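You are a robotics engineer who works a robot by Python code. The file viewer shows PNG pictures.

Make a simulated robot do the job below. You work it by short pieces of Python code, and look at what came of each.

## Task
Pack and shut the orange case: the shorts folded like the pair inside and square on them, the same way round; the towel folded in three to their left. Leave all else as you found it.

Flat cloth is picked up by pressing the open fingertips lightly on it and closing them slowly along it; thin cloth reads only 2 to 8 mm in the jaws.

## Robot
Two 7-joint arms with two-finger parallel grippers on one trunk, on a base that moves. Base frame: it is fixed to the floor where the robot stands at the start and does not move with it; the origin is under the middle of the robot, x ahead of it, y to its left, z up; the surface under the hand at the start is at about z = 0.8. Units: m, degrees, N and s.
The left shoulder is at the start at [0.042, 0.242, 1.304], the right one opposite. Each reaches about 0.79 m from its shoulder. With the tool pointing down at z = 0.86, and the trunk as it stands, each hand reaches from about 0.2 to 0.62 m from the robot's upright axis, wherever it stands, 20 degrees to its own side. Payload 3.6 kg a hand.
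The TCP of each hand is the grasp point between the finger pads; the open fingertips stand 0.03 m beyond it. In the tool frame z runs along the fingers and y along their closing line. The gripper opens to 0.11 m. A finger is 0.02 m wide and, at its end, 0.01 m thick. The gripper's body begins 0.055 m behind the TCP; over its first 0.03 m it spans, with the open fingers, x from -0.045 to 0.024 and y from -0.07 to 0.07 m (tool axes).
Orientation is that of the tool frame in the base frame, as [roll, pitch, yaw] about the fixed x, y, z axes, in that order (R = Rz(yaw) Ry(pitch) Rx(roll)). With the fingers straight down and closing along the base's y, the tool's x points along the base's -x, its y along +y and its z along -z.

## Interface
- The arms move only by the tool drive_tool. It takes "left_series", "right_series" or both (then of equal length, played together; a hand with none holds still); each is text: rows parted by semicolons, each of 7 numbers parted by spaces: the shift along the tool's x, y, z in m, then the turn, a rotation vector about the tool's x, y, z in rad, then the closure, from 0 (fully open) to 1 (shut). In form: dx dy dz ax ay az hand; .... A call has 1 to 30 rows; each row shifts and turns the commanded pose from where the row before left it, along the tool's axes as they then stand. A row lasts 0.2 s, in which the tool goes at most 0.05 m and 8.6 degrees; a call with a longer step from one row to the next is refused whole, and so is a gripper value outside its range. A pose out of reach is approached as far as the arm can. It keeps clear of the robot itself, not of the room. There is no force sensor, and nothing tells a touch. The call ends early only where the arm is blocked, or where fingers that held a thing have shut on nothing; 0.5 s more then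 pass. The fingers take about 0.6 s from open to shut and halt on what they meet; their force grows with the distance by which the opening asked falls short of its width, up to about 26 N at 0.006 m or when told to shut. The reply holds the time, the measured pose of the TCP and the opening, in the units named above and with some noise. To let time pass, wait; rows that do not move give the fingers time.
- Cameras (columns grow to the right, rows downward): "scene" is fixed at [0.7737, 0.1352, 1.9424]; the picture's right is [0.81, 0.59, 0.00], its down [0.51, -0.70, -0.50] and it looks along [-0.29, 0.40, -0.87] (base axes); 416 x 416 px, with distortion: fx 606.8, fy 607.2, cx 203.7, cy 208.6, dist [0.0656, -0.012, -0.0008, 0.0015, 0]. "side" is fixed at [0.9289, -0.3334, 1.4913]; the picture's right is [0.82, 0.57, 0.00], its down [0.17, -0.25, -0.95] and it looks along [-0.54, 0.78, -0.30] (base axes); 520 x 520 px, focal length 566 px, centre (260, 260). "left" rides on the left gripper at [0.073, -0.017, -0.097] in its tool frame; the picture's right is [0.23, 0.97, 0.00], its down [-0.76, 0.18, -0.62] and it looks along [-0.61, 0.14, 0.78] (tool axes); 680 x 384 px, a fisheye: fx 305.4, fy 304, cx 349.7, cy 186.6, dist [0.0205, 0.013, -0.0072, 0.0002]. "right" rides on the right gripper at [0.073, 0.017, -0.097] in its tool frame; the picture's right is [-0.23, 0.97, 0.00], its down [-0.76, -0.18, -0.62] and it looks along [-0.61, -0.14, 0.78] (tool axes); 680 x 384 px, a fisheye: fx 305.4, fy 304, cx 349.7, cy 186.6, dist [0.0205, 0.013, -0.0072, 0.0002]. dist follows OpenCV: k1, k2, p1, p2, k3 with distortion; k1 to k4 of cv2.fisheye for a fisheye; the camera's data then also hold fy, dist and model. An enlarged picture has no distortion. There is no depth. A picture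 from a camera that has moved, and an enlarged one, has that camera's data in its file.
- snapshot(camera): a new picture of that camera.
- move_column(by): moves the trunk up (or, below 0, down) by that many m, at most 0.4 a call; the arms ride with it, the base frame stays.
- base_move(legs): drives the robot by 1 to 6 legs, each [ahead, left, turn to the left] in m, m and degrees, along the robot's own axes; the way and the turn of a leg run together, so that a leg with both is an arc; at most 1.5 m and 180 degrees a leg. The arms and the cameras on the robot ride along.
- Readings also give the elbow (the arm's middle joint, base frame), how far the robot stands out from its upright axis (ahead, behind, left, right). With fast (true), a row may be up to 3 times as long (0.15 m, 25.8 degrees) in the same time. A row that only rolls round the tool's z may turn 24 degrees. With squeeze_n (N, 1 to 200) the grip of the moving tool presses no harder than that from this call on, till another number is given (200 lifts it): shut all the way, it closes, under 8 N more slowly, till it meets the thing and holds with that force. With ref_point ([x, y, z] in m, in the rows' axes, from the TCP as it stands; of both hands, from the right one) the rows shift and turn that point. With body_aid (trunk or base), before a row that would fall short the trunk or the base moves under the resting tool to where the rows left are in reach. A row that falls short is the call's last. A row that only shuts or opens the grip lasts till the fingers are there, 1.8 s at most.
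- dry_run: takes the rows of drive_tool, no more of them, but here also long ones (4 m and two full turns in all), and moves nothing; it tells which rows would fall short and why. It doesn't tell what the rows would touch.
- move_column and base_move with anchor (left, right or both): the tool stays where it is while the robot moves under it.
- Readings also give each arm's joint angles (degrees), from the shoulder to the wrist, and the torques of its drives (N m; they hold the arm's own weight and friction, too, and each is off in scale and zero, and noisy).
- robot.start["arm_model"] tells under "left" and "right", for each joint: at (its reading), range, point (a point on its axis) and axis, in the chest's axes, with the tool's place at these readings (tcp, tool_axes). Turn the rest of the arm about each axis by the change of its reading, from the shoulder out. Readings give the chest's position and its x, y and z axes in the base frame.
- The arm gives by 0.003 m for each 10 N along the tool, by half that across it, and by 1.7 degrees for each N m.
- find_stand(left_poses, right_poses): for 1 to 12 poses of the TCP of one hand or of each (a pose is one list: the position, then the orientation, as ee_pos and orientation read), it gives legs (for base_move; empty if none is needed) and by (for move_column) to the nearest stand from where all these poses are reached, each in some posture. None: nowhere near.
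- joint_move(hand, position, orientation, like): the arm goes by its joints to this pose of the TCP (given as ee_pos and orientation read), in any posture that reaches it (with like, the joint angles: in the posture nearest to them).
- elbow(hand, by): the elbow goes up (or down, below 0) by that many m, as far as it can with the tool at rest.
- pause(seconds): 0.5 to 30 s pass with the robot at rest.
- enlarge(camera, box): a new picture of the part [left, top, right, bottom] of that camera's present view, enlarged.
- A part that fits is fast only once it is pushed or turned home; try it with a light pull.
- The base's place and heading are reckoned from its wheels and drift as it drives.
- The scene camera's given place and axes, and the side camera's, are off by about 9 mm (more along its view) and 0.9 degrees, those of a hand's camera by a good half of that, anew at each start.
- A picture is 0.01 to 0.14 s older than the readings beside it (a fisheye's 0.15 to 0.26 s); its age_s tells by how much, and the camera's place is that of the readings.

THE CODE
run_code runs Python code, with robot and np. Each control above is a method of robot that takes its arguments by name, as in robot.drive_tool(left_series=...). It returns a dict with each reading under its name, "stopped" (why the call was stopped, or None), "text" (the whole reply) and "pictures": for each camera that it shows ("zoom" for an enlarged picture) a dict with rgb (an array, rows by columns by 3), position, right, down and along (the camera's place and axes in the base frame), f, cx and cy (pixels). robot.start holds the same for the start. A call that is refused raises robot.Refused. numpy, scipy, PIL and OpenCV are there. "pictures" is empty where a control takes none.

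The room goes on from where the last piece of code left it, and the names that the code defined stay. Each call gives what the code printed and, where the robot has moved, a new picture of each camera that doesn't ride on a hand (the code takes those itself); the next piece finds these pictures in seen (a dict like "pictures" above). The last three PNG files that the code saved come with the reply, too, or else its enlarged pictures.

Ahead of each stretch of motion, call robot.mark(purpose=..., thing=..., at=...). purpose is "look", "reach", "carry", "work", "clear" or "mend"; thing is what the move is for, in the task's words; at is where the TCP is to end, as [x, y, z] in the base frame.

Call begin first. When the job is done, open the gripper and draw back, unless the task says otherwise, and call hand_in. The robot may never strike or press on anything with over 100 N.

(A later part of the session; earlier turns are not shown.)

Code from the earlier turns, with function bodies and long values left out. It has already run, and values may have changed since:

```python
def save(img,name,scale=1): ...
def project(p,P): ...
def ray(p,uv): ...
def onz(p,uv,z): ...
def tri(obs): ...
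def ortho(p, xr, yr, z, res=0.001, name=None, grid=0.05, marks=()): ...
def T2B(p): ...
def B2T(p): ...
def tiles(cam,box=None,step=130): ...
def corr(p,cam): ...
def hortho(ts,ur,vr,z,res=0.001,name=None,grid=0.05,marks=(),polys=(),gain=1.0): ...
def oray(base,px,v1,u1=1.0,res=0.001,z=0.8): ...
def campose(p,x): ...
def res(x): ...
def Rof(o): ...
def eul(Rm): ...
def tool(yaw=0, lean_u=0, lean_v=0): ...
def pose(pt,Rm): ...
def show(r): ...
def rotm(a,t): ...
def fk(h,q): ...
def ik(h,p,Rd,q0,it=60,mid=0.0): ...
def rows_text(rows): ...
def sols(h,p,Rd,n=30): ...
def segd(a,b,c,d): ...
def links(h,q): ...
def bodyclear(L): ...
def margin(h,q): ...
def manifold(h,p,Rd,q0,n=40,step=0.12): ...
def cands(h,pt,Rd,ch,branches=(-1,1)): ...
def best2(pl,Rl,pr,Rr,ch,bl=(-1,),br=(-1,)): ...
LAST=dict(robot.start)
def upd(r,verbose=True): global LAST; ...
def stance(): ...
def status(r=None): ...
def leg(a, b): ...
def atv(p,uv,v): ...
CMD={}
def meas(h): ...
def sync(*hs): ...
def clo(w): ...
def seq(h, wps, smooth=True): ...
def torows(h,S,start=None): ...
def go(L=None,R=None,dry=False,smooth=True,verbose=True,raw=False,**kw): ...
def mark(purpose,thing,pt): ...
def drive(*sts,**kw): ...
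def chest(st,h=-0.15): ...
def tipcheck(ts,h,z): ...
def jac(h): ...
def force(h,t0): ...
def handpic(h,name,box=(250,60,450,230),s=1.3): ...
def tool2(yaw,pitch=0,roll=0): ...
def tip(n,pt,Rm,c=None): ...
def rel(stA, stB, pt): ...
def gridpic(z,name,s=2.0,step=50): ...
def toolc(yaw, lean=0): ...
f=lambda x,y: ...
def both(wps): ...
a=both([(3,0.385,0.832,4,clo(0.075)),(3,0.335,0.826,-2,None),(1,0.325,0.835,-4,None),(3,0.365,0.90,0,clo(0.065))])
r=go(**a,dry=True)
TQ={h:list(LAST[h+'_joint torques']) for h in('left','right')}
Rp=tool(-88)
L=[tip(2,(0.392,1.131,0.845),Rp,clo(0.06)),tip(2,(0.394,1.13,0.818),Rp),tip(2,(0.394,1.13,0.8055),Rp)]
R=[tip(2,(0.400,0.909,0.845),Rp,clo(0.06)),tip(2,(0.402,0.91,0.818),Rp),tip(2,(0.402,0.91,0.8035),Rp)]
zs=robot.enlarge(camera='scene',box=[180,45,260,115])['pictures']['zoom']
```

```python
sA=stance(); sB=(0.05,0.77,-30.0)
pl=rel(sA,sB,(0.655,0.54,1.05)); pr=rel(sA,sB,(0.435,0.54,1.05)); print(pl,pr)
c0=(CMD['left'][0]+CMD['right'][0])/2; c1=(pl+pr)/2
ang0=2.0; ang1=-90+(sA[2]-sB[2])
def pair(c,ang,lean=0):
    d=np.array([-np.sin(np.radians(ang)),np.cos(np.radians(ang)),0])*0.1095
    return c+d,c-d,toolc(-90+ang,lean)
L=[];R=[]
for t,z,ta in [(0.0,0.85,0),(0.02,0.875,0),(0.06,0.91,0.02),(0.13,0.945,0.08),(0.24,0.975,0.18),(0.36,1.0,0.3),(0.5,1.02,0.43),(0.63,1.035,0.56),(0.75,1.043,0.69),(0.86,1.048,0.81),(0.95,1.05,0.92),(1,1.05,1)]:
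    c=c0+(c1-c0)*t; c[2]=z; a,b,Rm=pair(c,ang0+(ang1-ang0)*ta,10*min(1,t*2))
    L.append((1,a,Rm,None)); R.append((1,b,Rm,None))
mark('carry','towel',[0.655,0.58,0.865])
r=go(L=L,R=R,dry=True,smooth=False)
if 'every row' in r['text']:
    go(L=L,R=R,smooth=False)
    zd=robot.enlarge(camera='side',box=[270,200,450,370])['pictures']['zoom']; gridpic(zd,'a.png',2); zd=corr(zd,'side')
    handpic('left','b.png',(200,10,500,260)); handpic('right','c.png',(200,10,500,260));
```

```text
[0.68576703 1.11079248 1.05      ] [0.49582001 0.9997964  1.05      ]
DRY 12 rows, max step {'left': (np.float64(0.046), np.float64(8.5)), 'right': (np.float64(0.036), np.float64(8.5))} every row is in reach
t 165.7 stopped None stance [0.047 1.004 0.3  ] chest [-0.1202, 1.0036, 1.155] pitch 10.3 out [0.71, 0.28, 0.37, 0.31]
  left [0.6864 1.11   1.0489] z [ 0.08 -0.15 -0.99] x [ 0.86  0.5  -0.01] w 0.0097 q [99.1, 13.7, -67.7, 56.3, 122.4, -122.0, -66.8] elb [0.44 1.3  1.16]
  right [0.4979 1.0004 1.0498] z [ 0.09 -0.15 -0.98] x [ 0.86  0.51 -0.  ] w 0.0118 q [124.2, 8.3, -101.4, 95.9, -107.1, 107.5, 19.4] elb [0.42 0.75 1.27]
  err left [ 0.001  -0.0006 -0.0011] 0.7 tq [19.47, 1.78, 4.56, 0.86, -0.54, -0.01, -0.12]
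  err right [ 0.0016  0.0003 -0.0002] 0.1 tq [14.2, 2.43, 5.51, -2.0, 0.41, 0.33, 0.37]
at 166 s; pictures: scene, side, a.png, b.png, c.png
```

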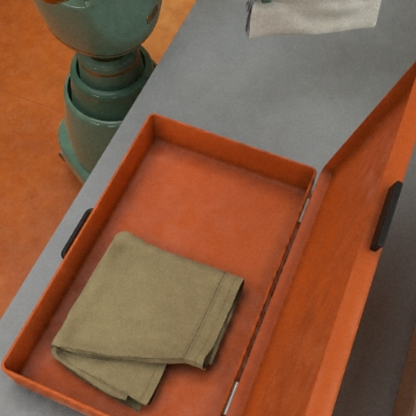

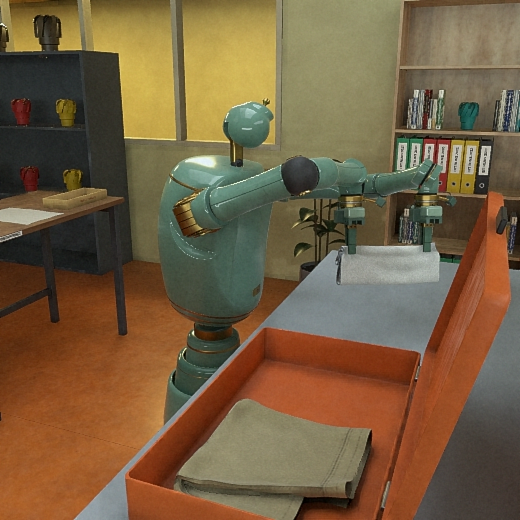

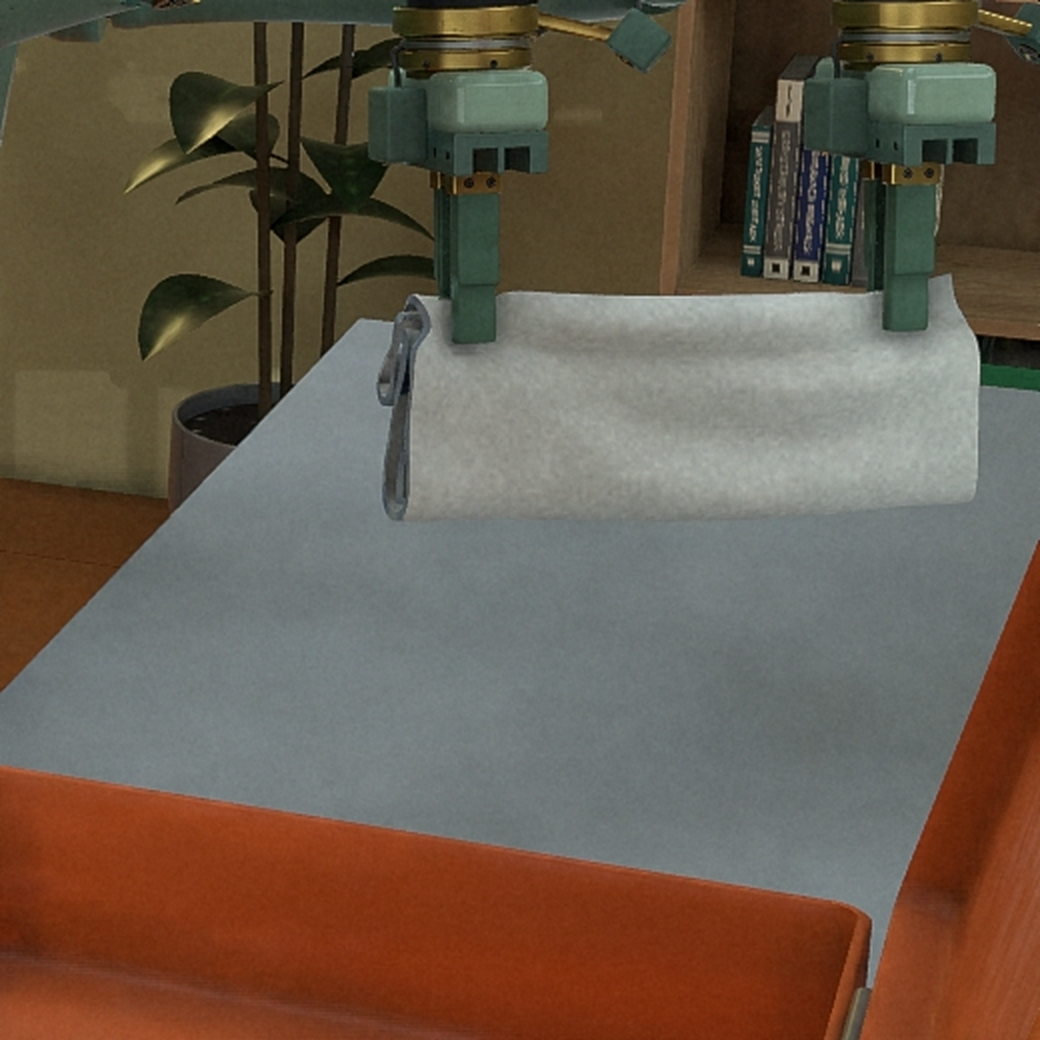

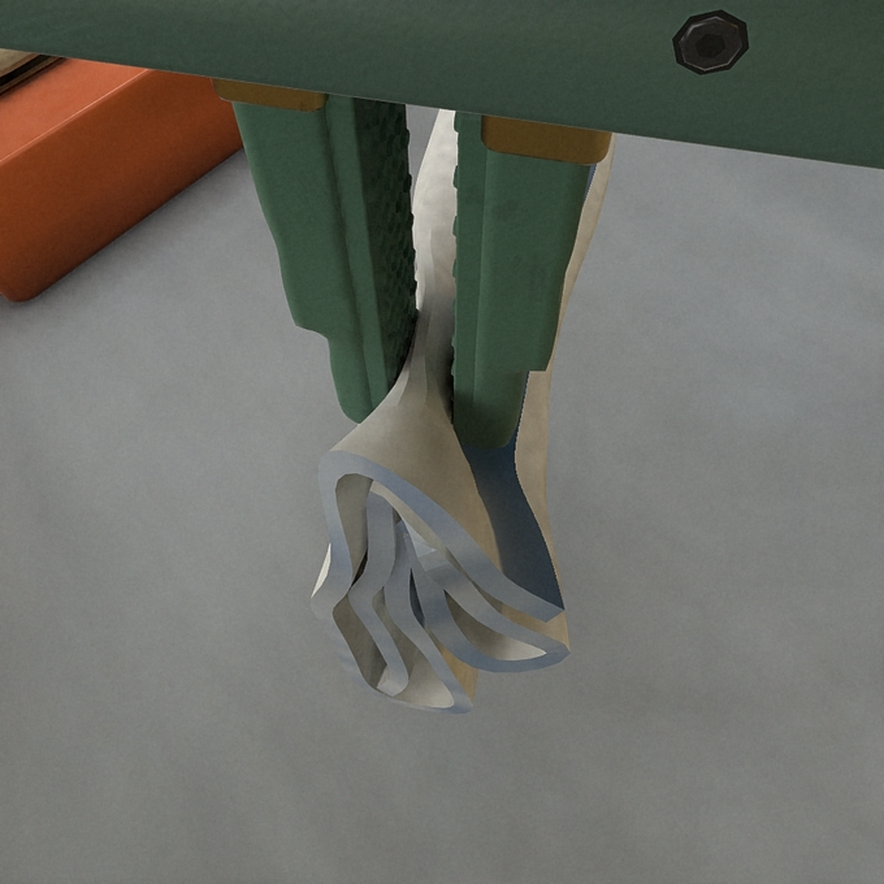

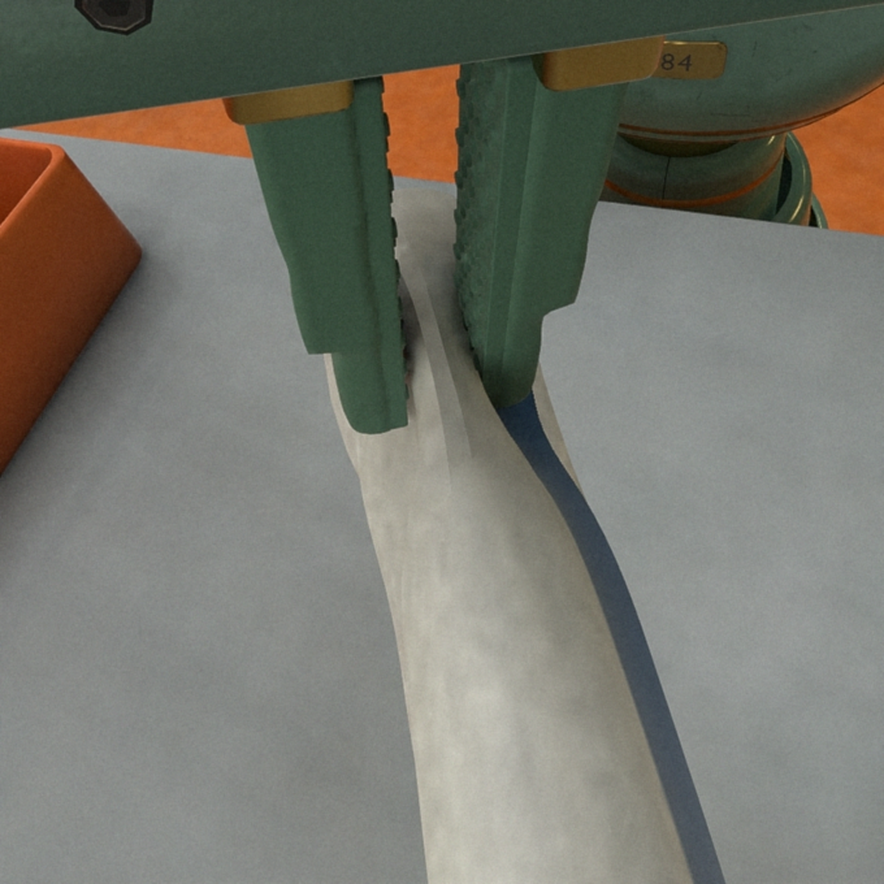

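```python
drive((0.045,0.97,-30.0),(0.047,0.775,-30.0))
hortho(tiles('left',[60,0,680,280],160),(0.30,0.80),(0.33,0.76),0.805,0.0006,'a.png')
hortho(tiles('right',[0,0,620,280],160),(0.30,0.80),(0.33,0.76),0.805,0.0006,'b.png')
zd=robot.enlarge(camera='side',box=[220,220,460,460])['pictures']['zoom']; gridpic(zd,'c.png',2); zd=corr(zd,'side')
```

```text
t 169.5 stopped None stance [  0.047   0.777 -30.5  ] chest [-0.0702, 0.7468, 1.1547] pitch 10.3 out [0.71, 0.32, 0.37, 0.32]
  left [0.6496 0.5401 1.0486] z [-0.01 -0.17 -0.99] x [ 1.   -0.01 -0.01] w 0.0097 q [99.1, 13.7, -67.7, 56.3, 122.2, -121.8, -66.7] elb [0.53 0.83 1.16]
  right [0.4306 0.5429 1.0483] z [-0.   -0.17 -0.98] x [ 1. -0. -0.] w 0.0116 q [124.1, 8.3, -101.5, 96.2, -107.2, 107.4, 19.5] elb [0.24 0.36 1.27]
at 171 s; pictures: scene, side, a.png, b.png, c.png
```

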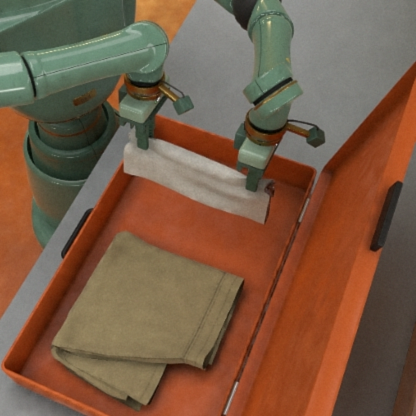

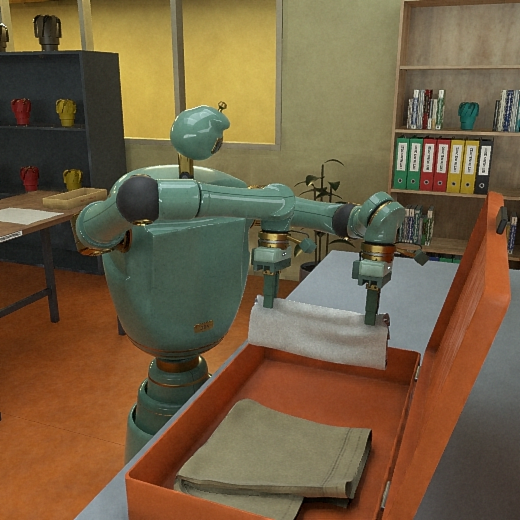

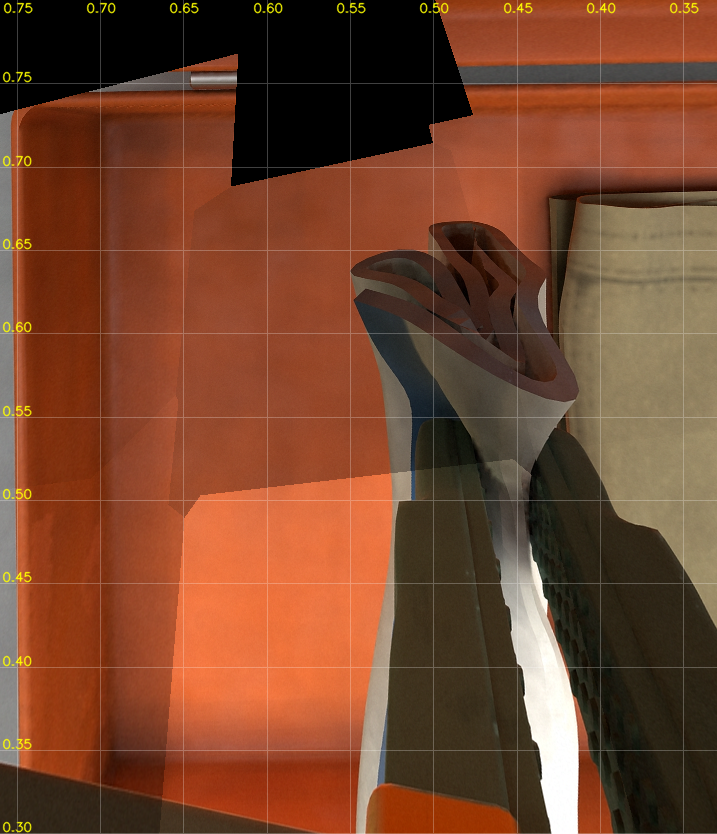

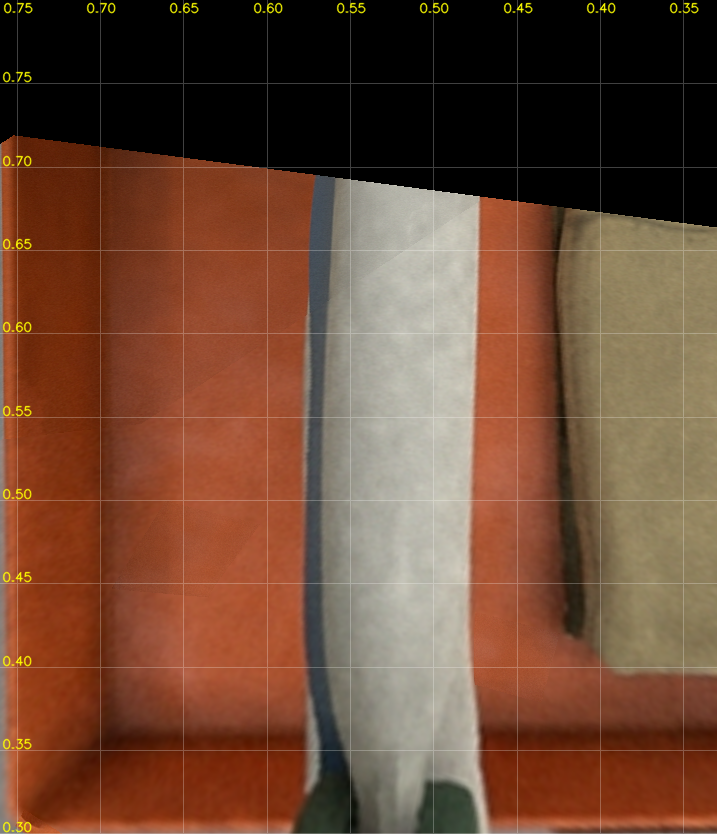

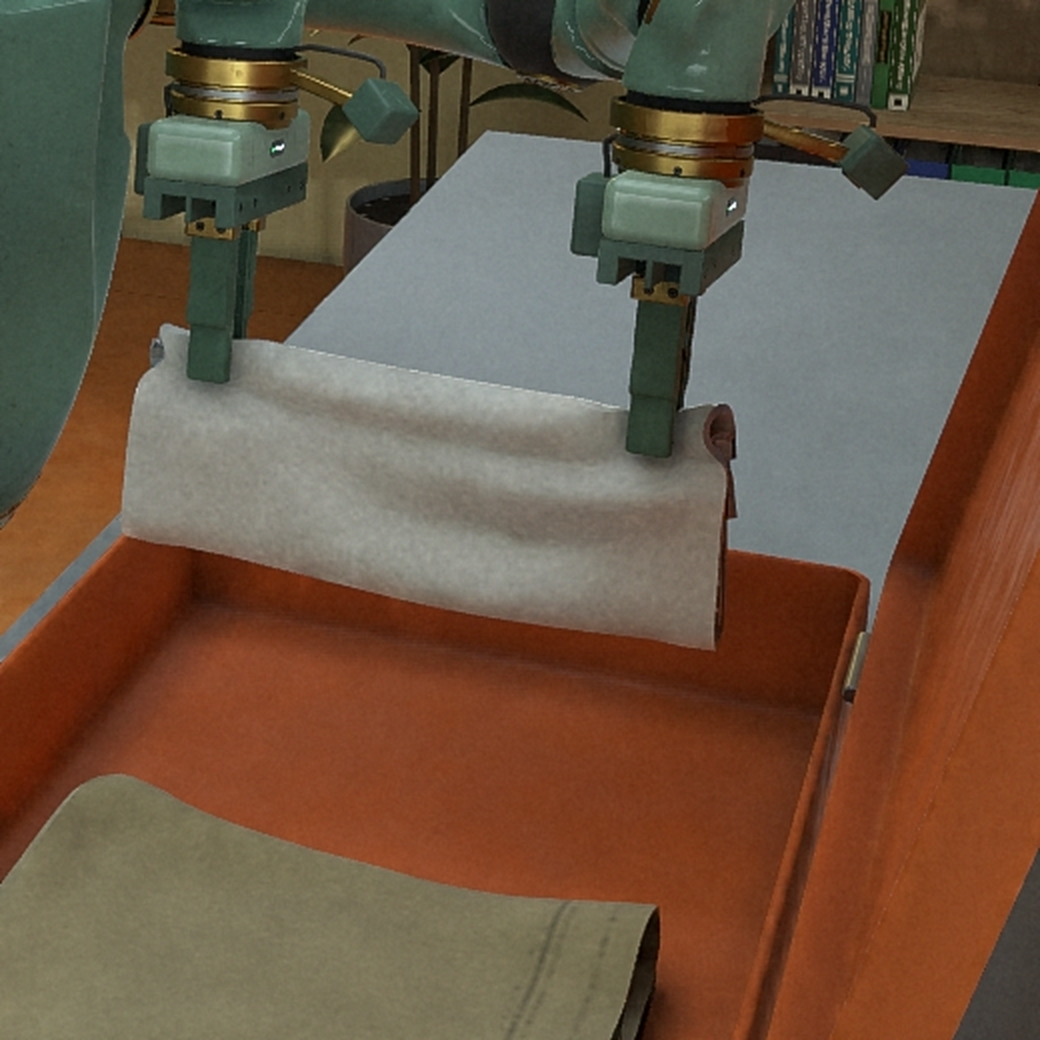

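```python
UL,UR=0.654,0.435
def both2(wps):
    return dict(L=[tip(n,(UL,v,z),tool(-180,0,le),c) for n,v,z,le,c in wps],R=[tip(n,(UR,v,z),tool(-180,0,le),c) for n,v,z,le,c in wps])
mark('carry','towel',[0.654,0.578,0.873])
lay=[(3,0.482,0.94,-14,None),(2,0.472,0.905,-18,None),(2,0.505,0.885,-18,None),(2,0.552,0.863,-12,None),(2,0.577,0.848,-4,None),(1,0.578,0.842,-2,None)]
rel_=[(4,0.598,0.84,0,clo(0.075)),(2,0.603,0.87,0,None),(3,0.59,0.98,0,None)]
r=go(**both2(lay+rel_),dry=True)
if 'every row' in r['text']:
    go(**both2(lay))
    hortho(tiles('scene',[90,100,330,300],100),(0.30,0.78),(0.33,0.76),0.815,0.0005,'a.png')
    handpic('left','b.png',(170,0,560,260))
    zd=robot.enlarge(camera='side',box=[220,300,440,480])['pictures']['zoom']; gridpic(zd,'c.png',2)
```

```text
DRY 21 rows, max step {'left': (np.float64(0.037), np.float64(4.0)), 'right': (np.float64(0.037), np.float64(4.0))} every row is in reach
t 173.5 stopped None stance [  0.047   0.777 -30.5  ] chest [-0.0703, 0.7473, 1.1547] pitch 10.3 out [0.7, 0.32, 0.38, 0.31]
  left [0.6536 0.5796 0.8717] z [-0.   -0.03 -1.  ] x [ 1.  0. -0.] w 0.0094 q [81.8, 16.7, -71.2, 59.1, 104.1, -109.5, -75.0] elb [0.53 0.85 1.06]
  right [0.4349 0.5793 0.8722] z [ 0.   -0.04 -1.  ] x [1. 0. 0.] w 0.0113 q [100.7, 5.3, -106.8, 94.7, -118.6, 89.3, 32.9] elb [0.27 0.37 1.15]
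  err left [-0.0004  0.0005 -0.0003] 0.1 tq [19.74, 1.04, 4.37, 1.49, -0.51, -0.23, -0.04]
  err right [-0.0001  0.0002  0.0002] 0.3 tq [14.7, 1.28, 5.89, 0.86, 0.34, -0.1, 0.28]
at 174 s; pictures: scene, side, a.png, b.png, c.png
```

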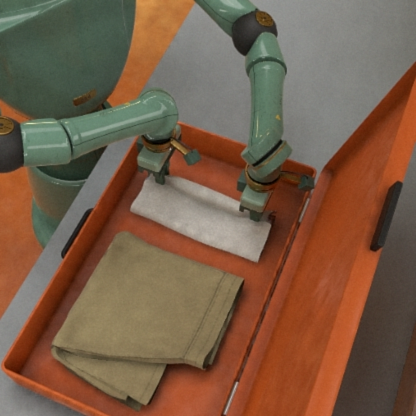

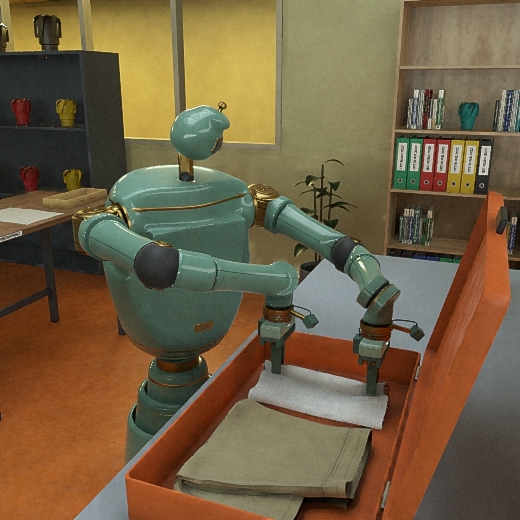

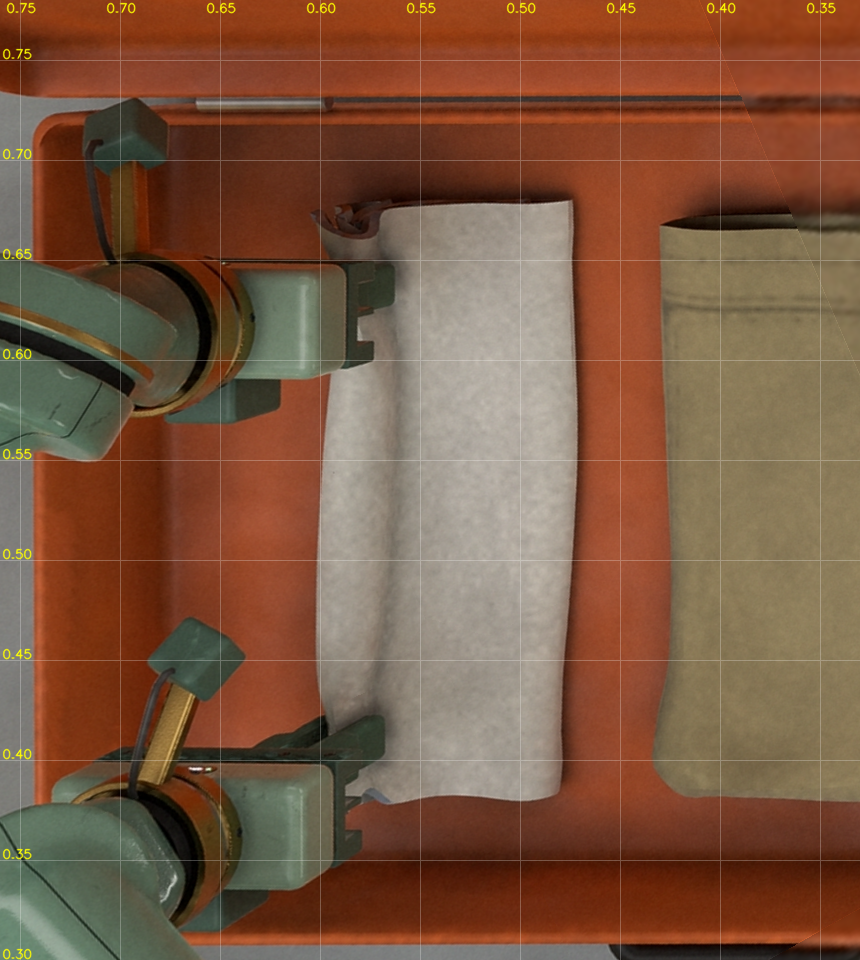

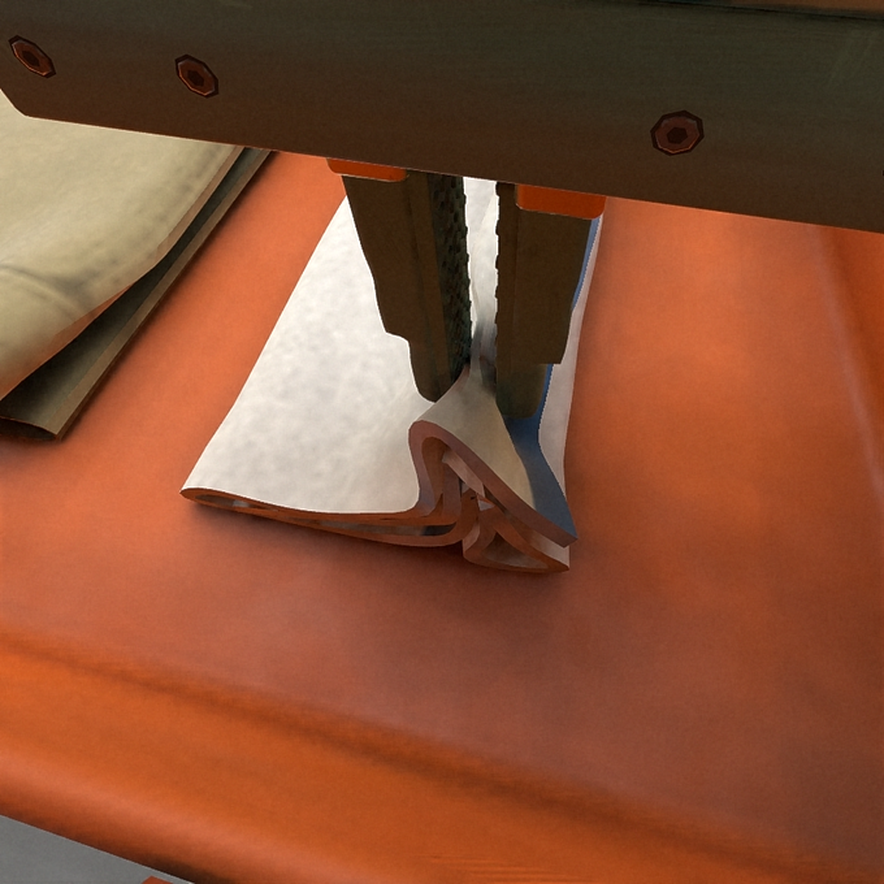

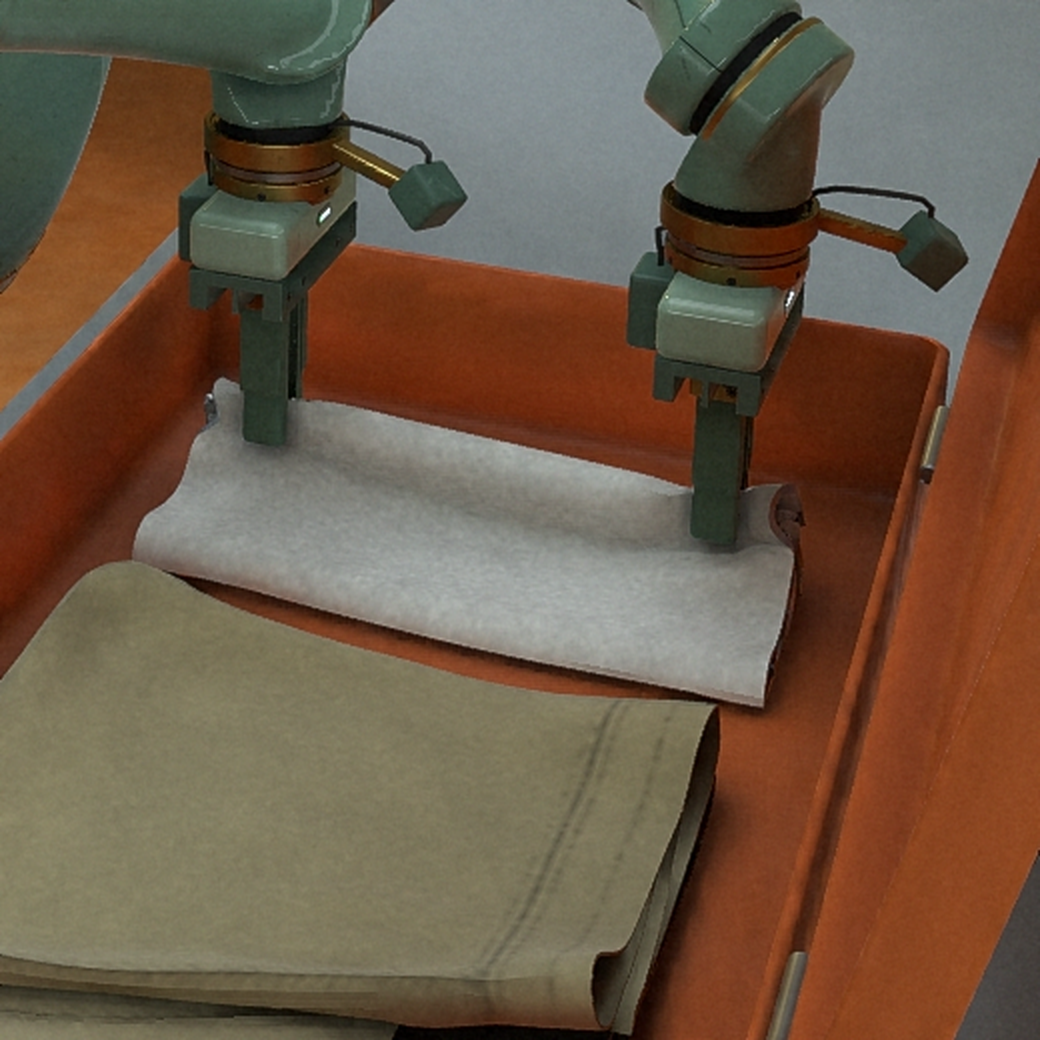

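```python
mark('clear','towel',[0.654,0.595,0.87])
go(**both2([(4,0.594,0.84,0,clo(0.075))]))
hortho(tiles('scene',[90,100,330,300],100),(0.30,0.78),(0.33,0.76),0.815,0.0005,'a.png')
handpic('left','b.png',(170,0,560,260)); handpic('right','c.png',(170,0,560,260));
```

```text
t 174.7 stopped None stance [  0.047   0.777 -30.5  ] chest [-0.0707, 0.7475, 1.1549] pitch 10.3 out [0.69, 0.32, 0.39, 0.3]
  left [0.6533 0.5947 0.8701] z [-0.01 -0.01 -1.  ] x [ 1.    0.   -0.01] w 0.0755 q [82.6, 19.0, -74.0, 61.6, 106.5, -110.2, -73.7] elb [0.53 0.86 1.07]
  right [0.4355 0.5951 0.8699] z [-0. -0. -1.] x [ 1.  0. -0.] w 0.0753 q [99.4, 4.0, -105.7, 93.7, -117.9, 88.7, 33.3] elb [0.27 0.37 1.14]
  err left [-0.0007  0.0007  0.0001] 0.4 tq [18.81, 0.39, 4.74, 1.57, -0.14, 0.02, -0.07]
  err right [ 0.0005  0.0011 -0.0001] 0.3 tq [15.16, 0.86, 6.36, 0.55, 0.13, -0.19, 0.28]
at 175 s; pictures: scene, side, a.png, b.png, c.png
```

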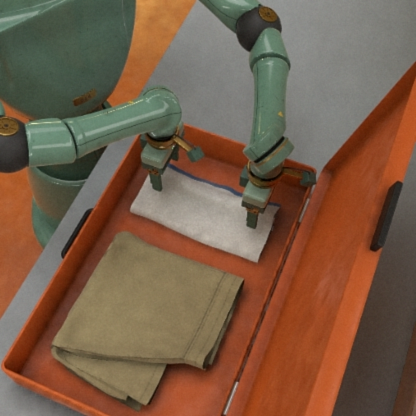

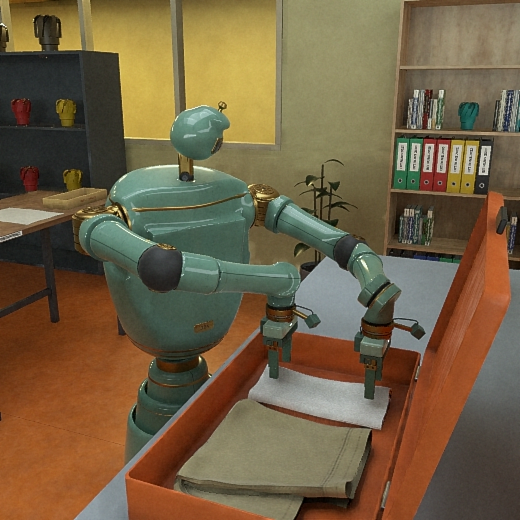

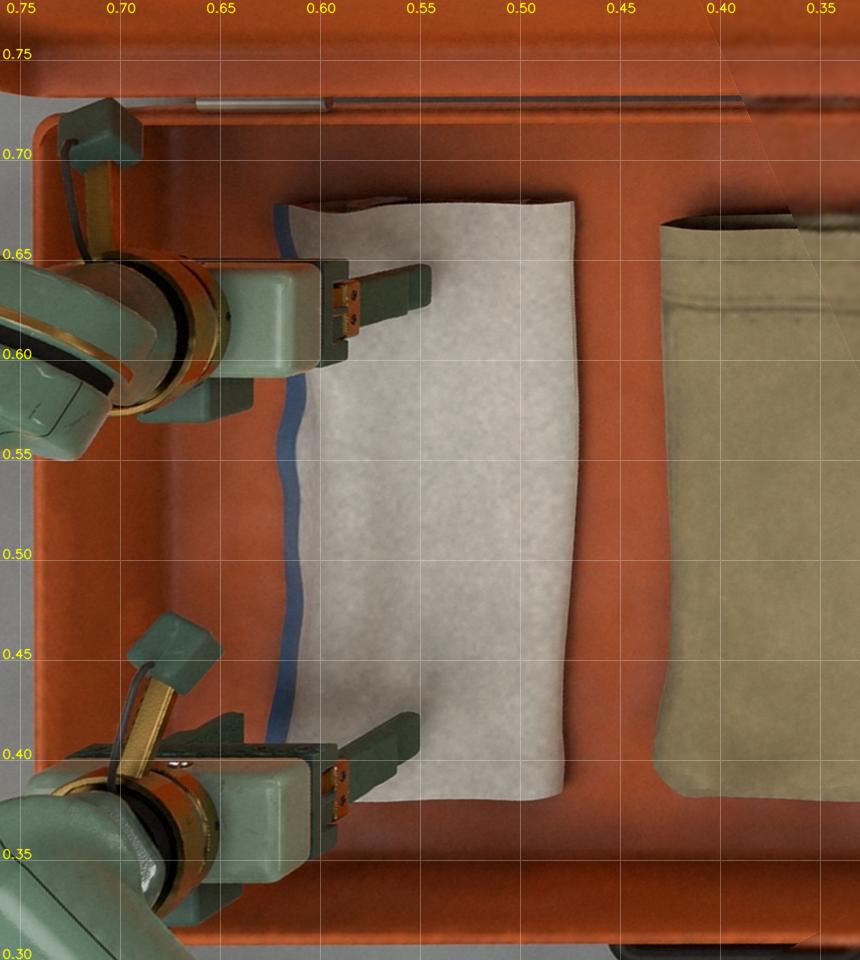

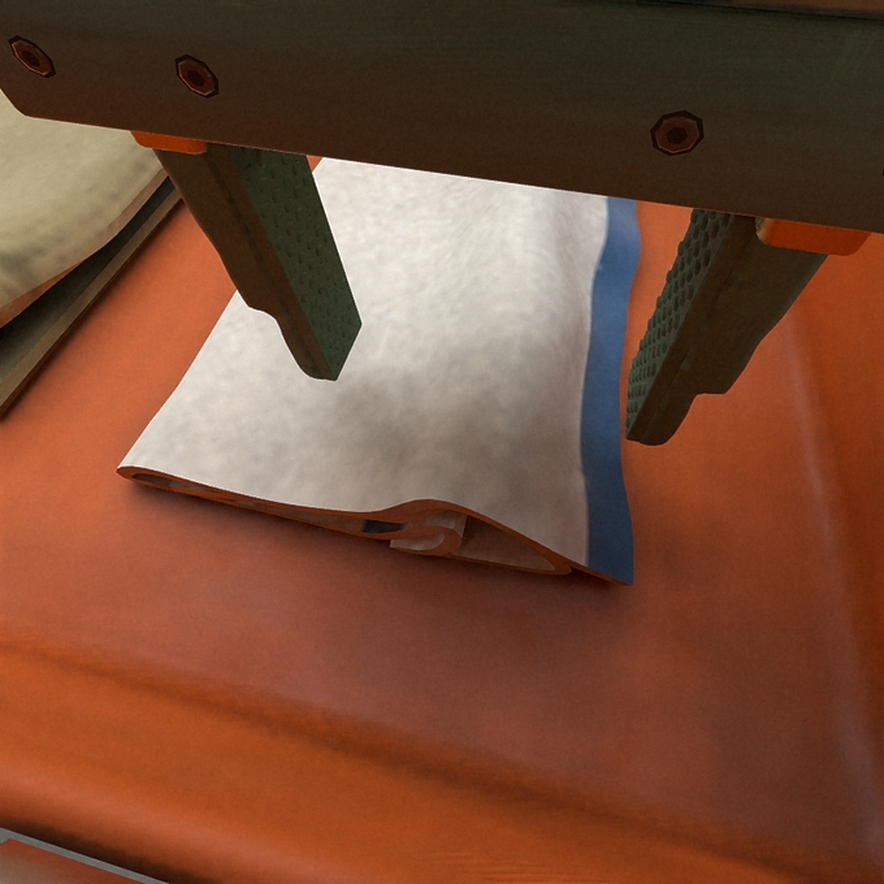

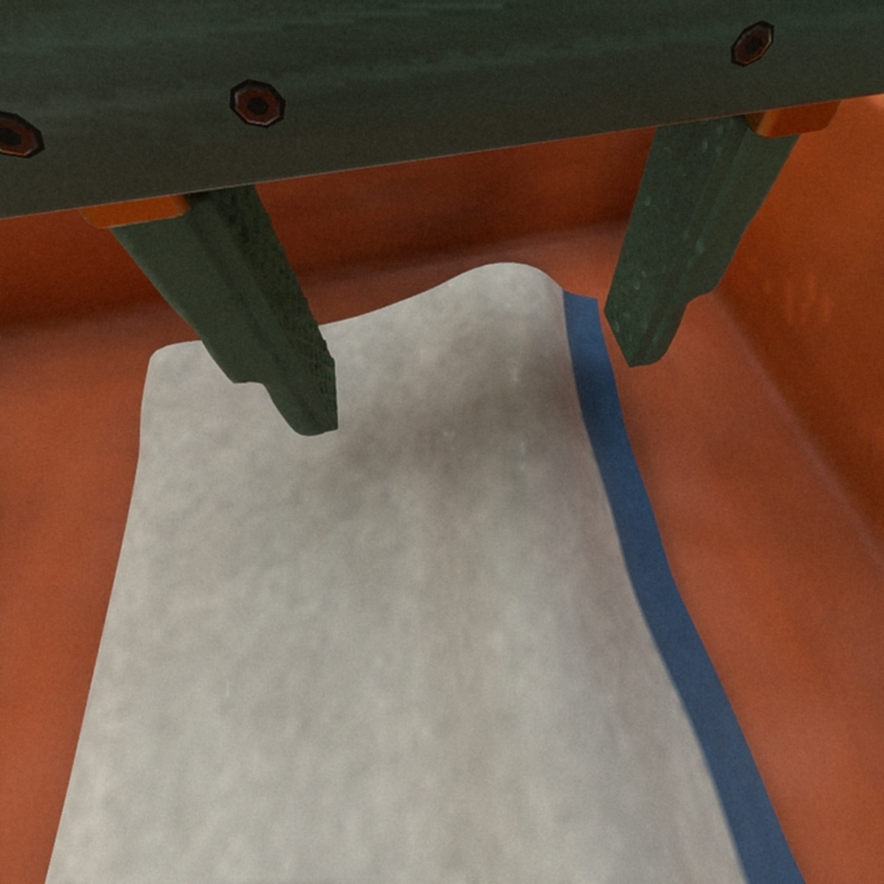

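```python
mark('mend','towel',[0.654,0.527,0.84])
go(**both2([(2,0.585,0.865,0,None),(3,0.53,0.868,0,clo(0.055))]))
hortho(tiles('left',[100,0,680,280],190),(0.36,0.74),(0.40,0.70),0.815,0.0004,'a.png',grid=0.02)
hortho(tiles('right',[100,0,680,280],190),(0.36,0.74),(0.40,0.70),0.815,0.0004,'b.png',grid=0.02)
handpic('left','c.png',(220,20,480,200));
```

```text
t 176.2 stopped None stance [  0.047   0.777 -30.5  ] chest [-0.0707, 0.7477, 1.1549] pitch 10.3 out [0.73, 0.32, 0.31, 0.35]
  left [0.6541 0.5312 0.898 ] z [ 0. -0. -1.] x [1. 0. 0.] w 0.0546 q [88.2, 3.6, -72.8, 39.3, 105.5, -110.6, -79.8] elb [0.5  0.78 1.09]
  right [0.4349 0.531  0.8975] z [-0. -0. -1.] x [ 1.  0. -0.] w 0.0545 q [103.5, 13.6, -105.4, 96.9, -114.9, 89.5, 25.6] elb [0.24 0.33 1.16]
  err left [0.0001 0.0012 0.    ] 0.1 tq [19.37, 0.2, 3.07, 1.71, -0.28, 0.07, 0.0]
  err right [-0.0001  0.001  -0.0005] 0.2 tq [16.25, 0.81, 6.09, -0.17, 0.08, -0.1, 0.27]
at 176 s; pictures: scene, side, a.png, b.png, c.png
```

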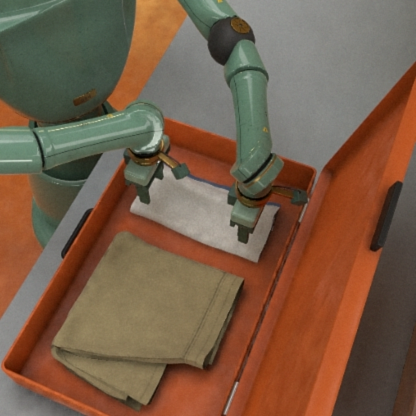

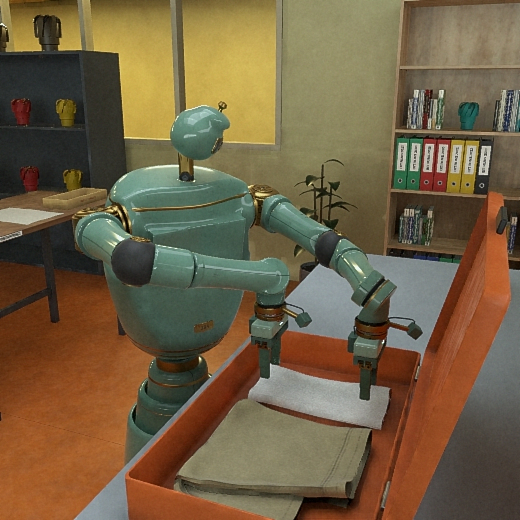

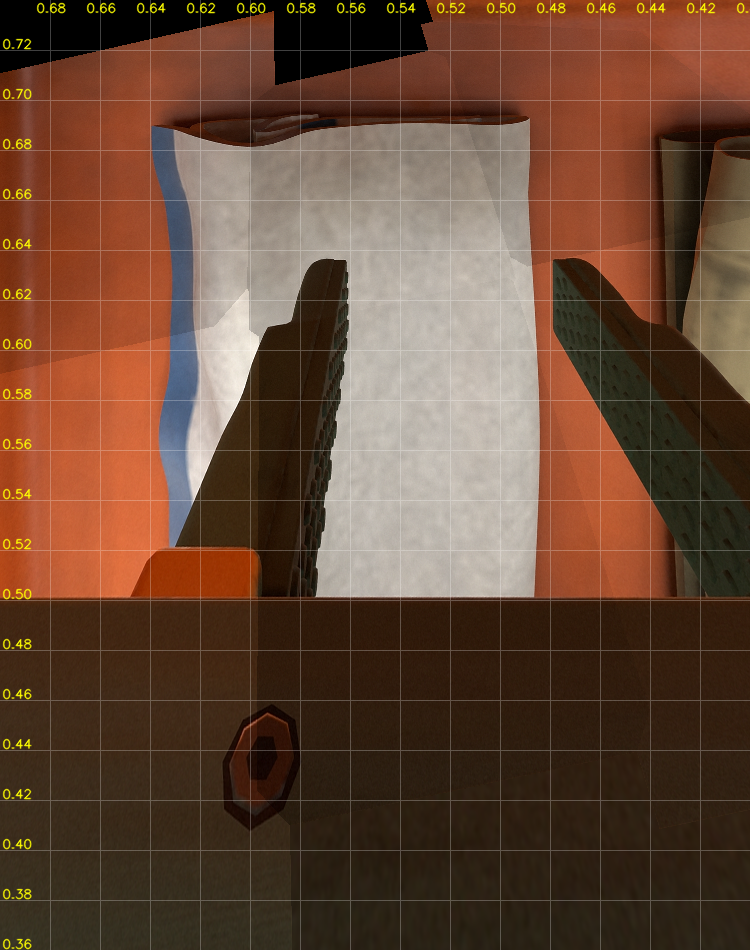

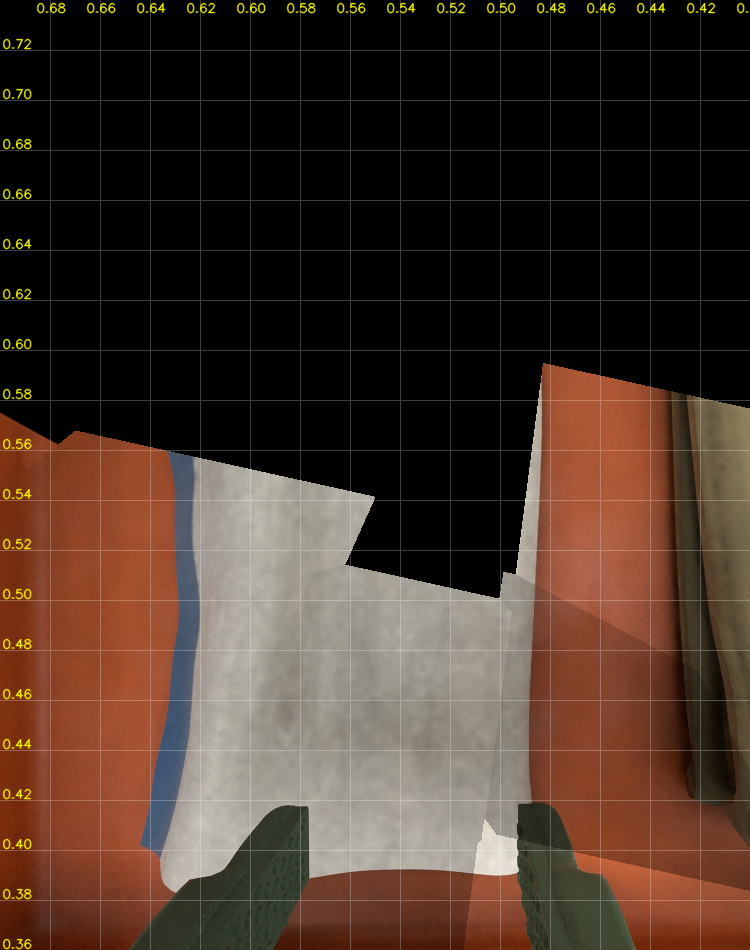

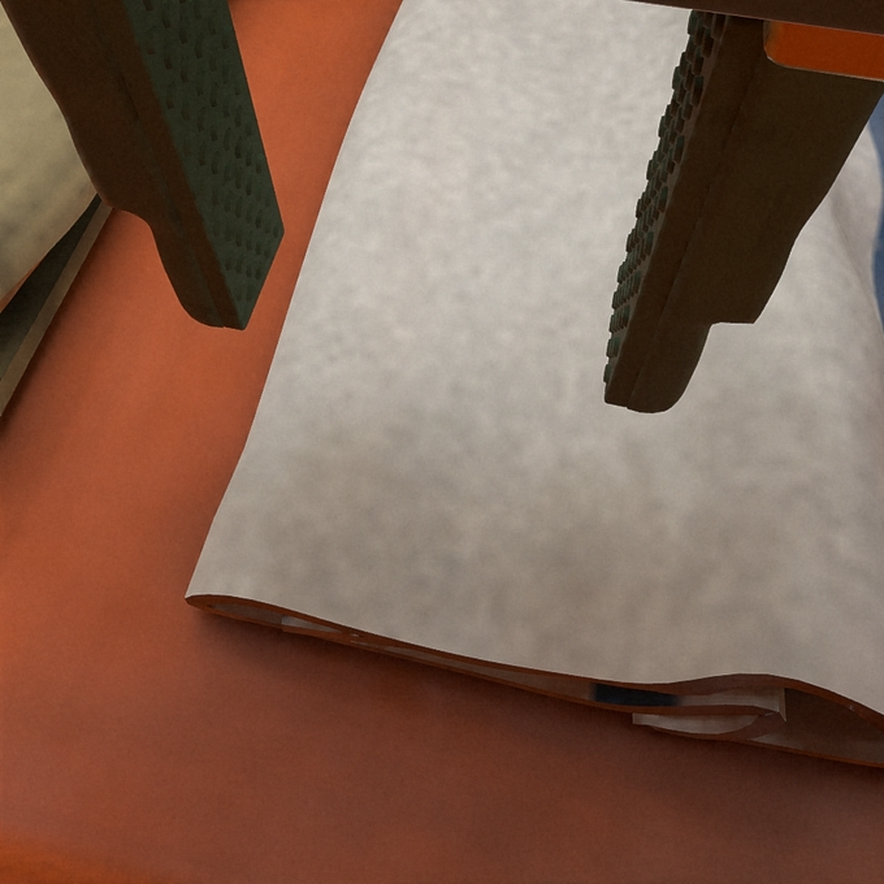

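```python
TQ={h:list(LAST[h+'_joint torques']) for h in('left','right')}
mark('mend','towel',[0.654,0.537,0.84])
Rp=tool(-180)
go(L=[tip(2,(UL,0.537,0.826),Rp,clo(0.052)),tip(2,(UL,0.537,0.8105),Rp)],R=[tip(2,(UR,0.537,0.826),Rp,clo(0.052)),tip(2,(UR,0.537,0.808),Rp)])
ok=all(0.0008<(meas(h)[0]-CMD[h][0])[2]<0.006 for h in('left','right')); print(ok)
if ok:
    go(L=[(8,None,None,1.0),(2,None,None,None)],R=[(8,None,None,1.0),(2,None,None,None)],smooth=False)
handpic('left','a.png',(200,10,500,260)); handpic('right','b.png',(200,10,500,260));
```

```text
t 177.5 stopped None stance [  0.047   0.777 -30.5  ] chest [-0.0725, 0.7479, 1.1555] pitch 10.1 out [0.72, 0.32, 0.3, 0.34]
  left [0.6531 0.5376 0.8463] z [ 0.  0. -1.] x [1. 0. 0.] w 0.0518 q [83.5, 2.4, -73.3, 35.4, 99.5, -103.2, -85.7] elb [0.49 0.78 1.07]
  right [0.4348 0.5391 0.8436] z [ 0.    0.01 -1.  ] x [1.   0.01 0.  ] w 0.0514 q [97.1, 11.4, -108.0, 93.3, -118.6, 84.6, 27.8] elb [0.25 0.34 1.13]
  err left [-0.0009  0.0006  0.0058] 0.3 tq [13.62, 0.17, 1.06, 0.76, -0.03, 0.36, -0.01]
  err right [-0.0002  0.0021  0.0056] 0.4 tq [11.15, 1.69, 2.56, 0.04, -0.26, -0.22, 0.3]
True
t 180.9 stopped None stance [  0.047   0.777 -30.5  ] chest [-0.0722, 0.7478, 1.1551] pitch 10.2 out [0.72, 0.32, 0.3, 0.34]
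  left [0.6528 0.5378 0.846 ] z [ 0.  0. -1.] x [1. 0. 0.] w 0.014 q [83.4, 2.8, -73.1, 36.1, 99.4, -103.4, -85.4] elb [0.5  0.78 1.07]
  right [0.4356 0.539  0.8432] z [ 0.    0.01 -1.  ] x [1. 0. 0.] w 0.0133 q [97.1, 11.3, -108.0, 93.3, -118.7, 84.6, 28.1] elb [0.25 0.34 1.13]
  err left [-0.0012  0.0008  0.0055] 0.2 tq [14.63, -0.74, 1.57, 0.88, -0.21, 0.53, -0.03]
  err right [0.0006 0.002  0.0052] 0.4 tq [11.36, 0.3, 2.29, 0.52, 0.24, -0.02, 0.17]
at 181 s; pictures: scene, side, a.png, b.png
```

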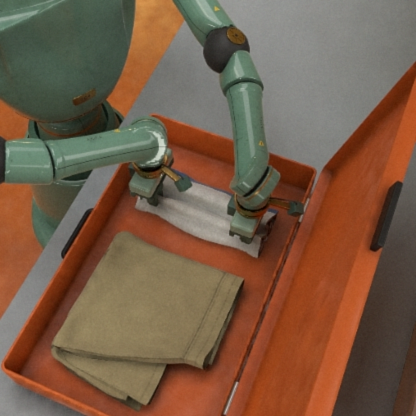

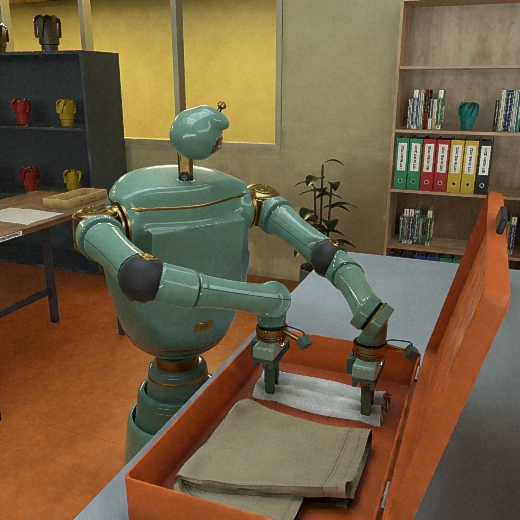

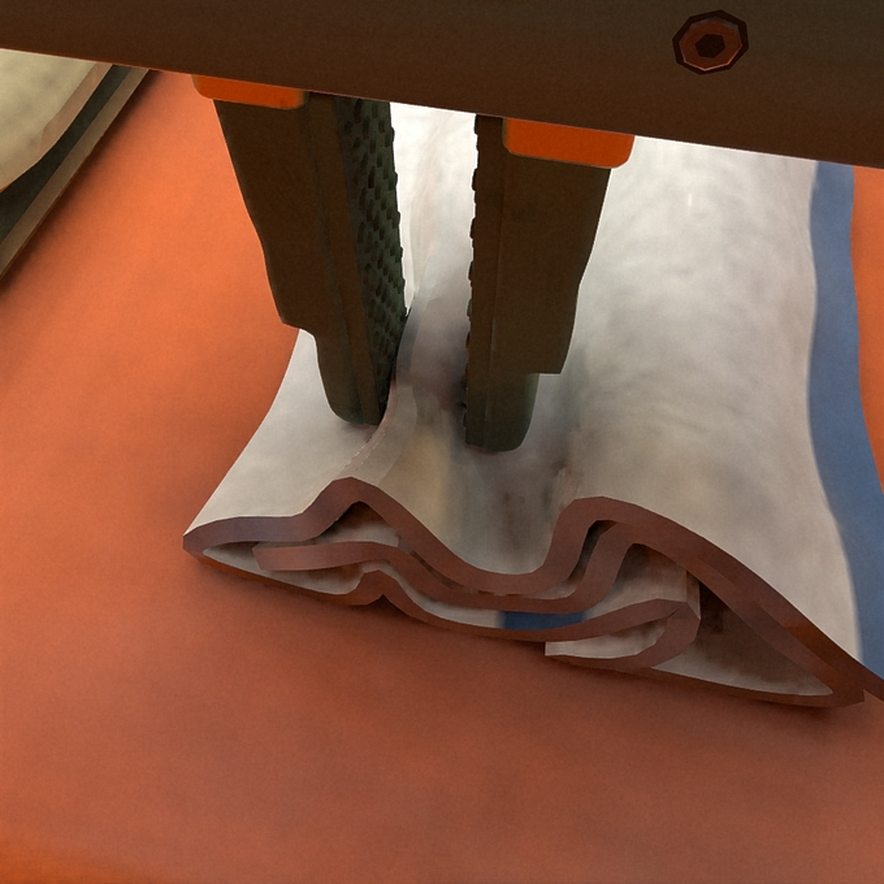

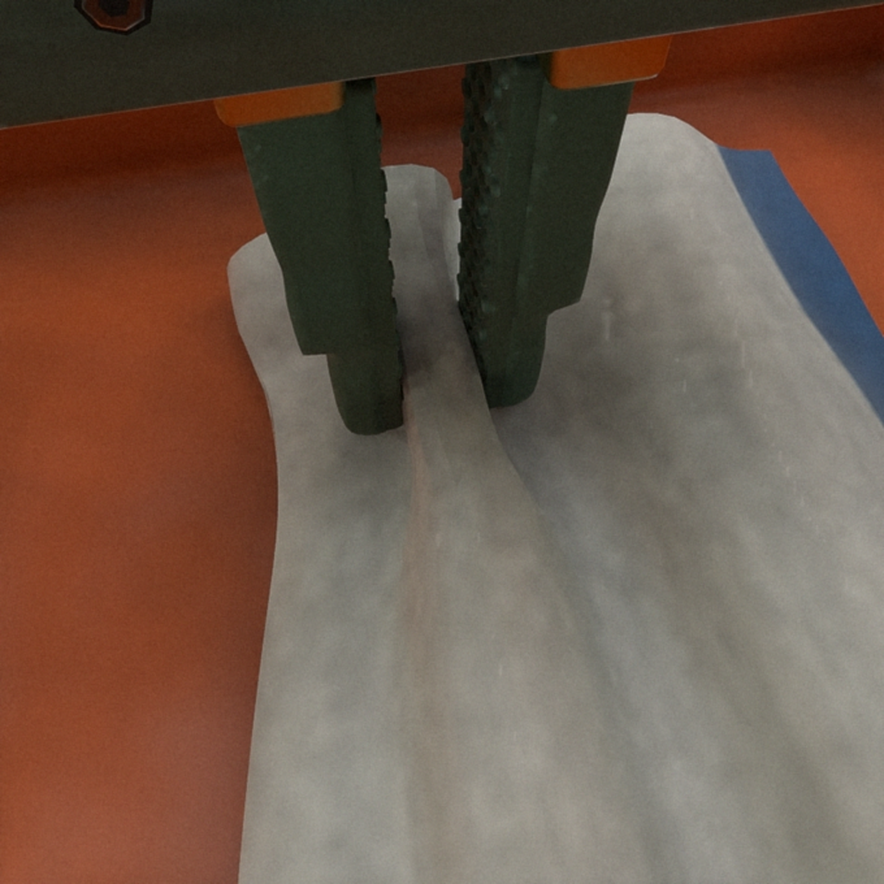

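```python
status()
handpic('left','b.png',None) if False else None
```

```text
t 180.9 stopped None stance [  0.047   0.777 -30.5  ] chest [-0.0722, 0.7478, 1.1551] pitch 10.2 out [0.72, 0.32, 0.3, 0.34]
  left [0.6528 0.5378 0.846 ] z [ 0.  0. -1.] x [1. 0. 0.] w 0.014 q [83.4, 2.8, -73.1, 36.1, 99.4, -103.4, -85.4] elb [0.5  0.78 1.07]
  right [0.4356 0.539  0.8432] z [ 0.    0.01 -1.  ] x [1. 0. 0.] w 0.0133 q [97.1, 11.3, -108.0, 93.3, -118.7, 84.6, 28.1] elb [0.25 0.34 1.13]
at 181 s; pictures: none, as the robot has not moved
```

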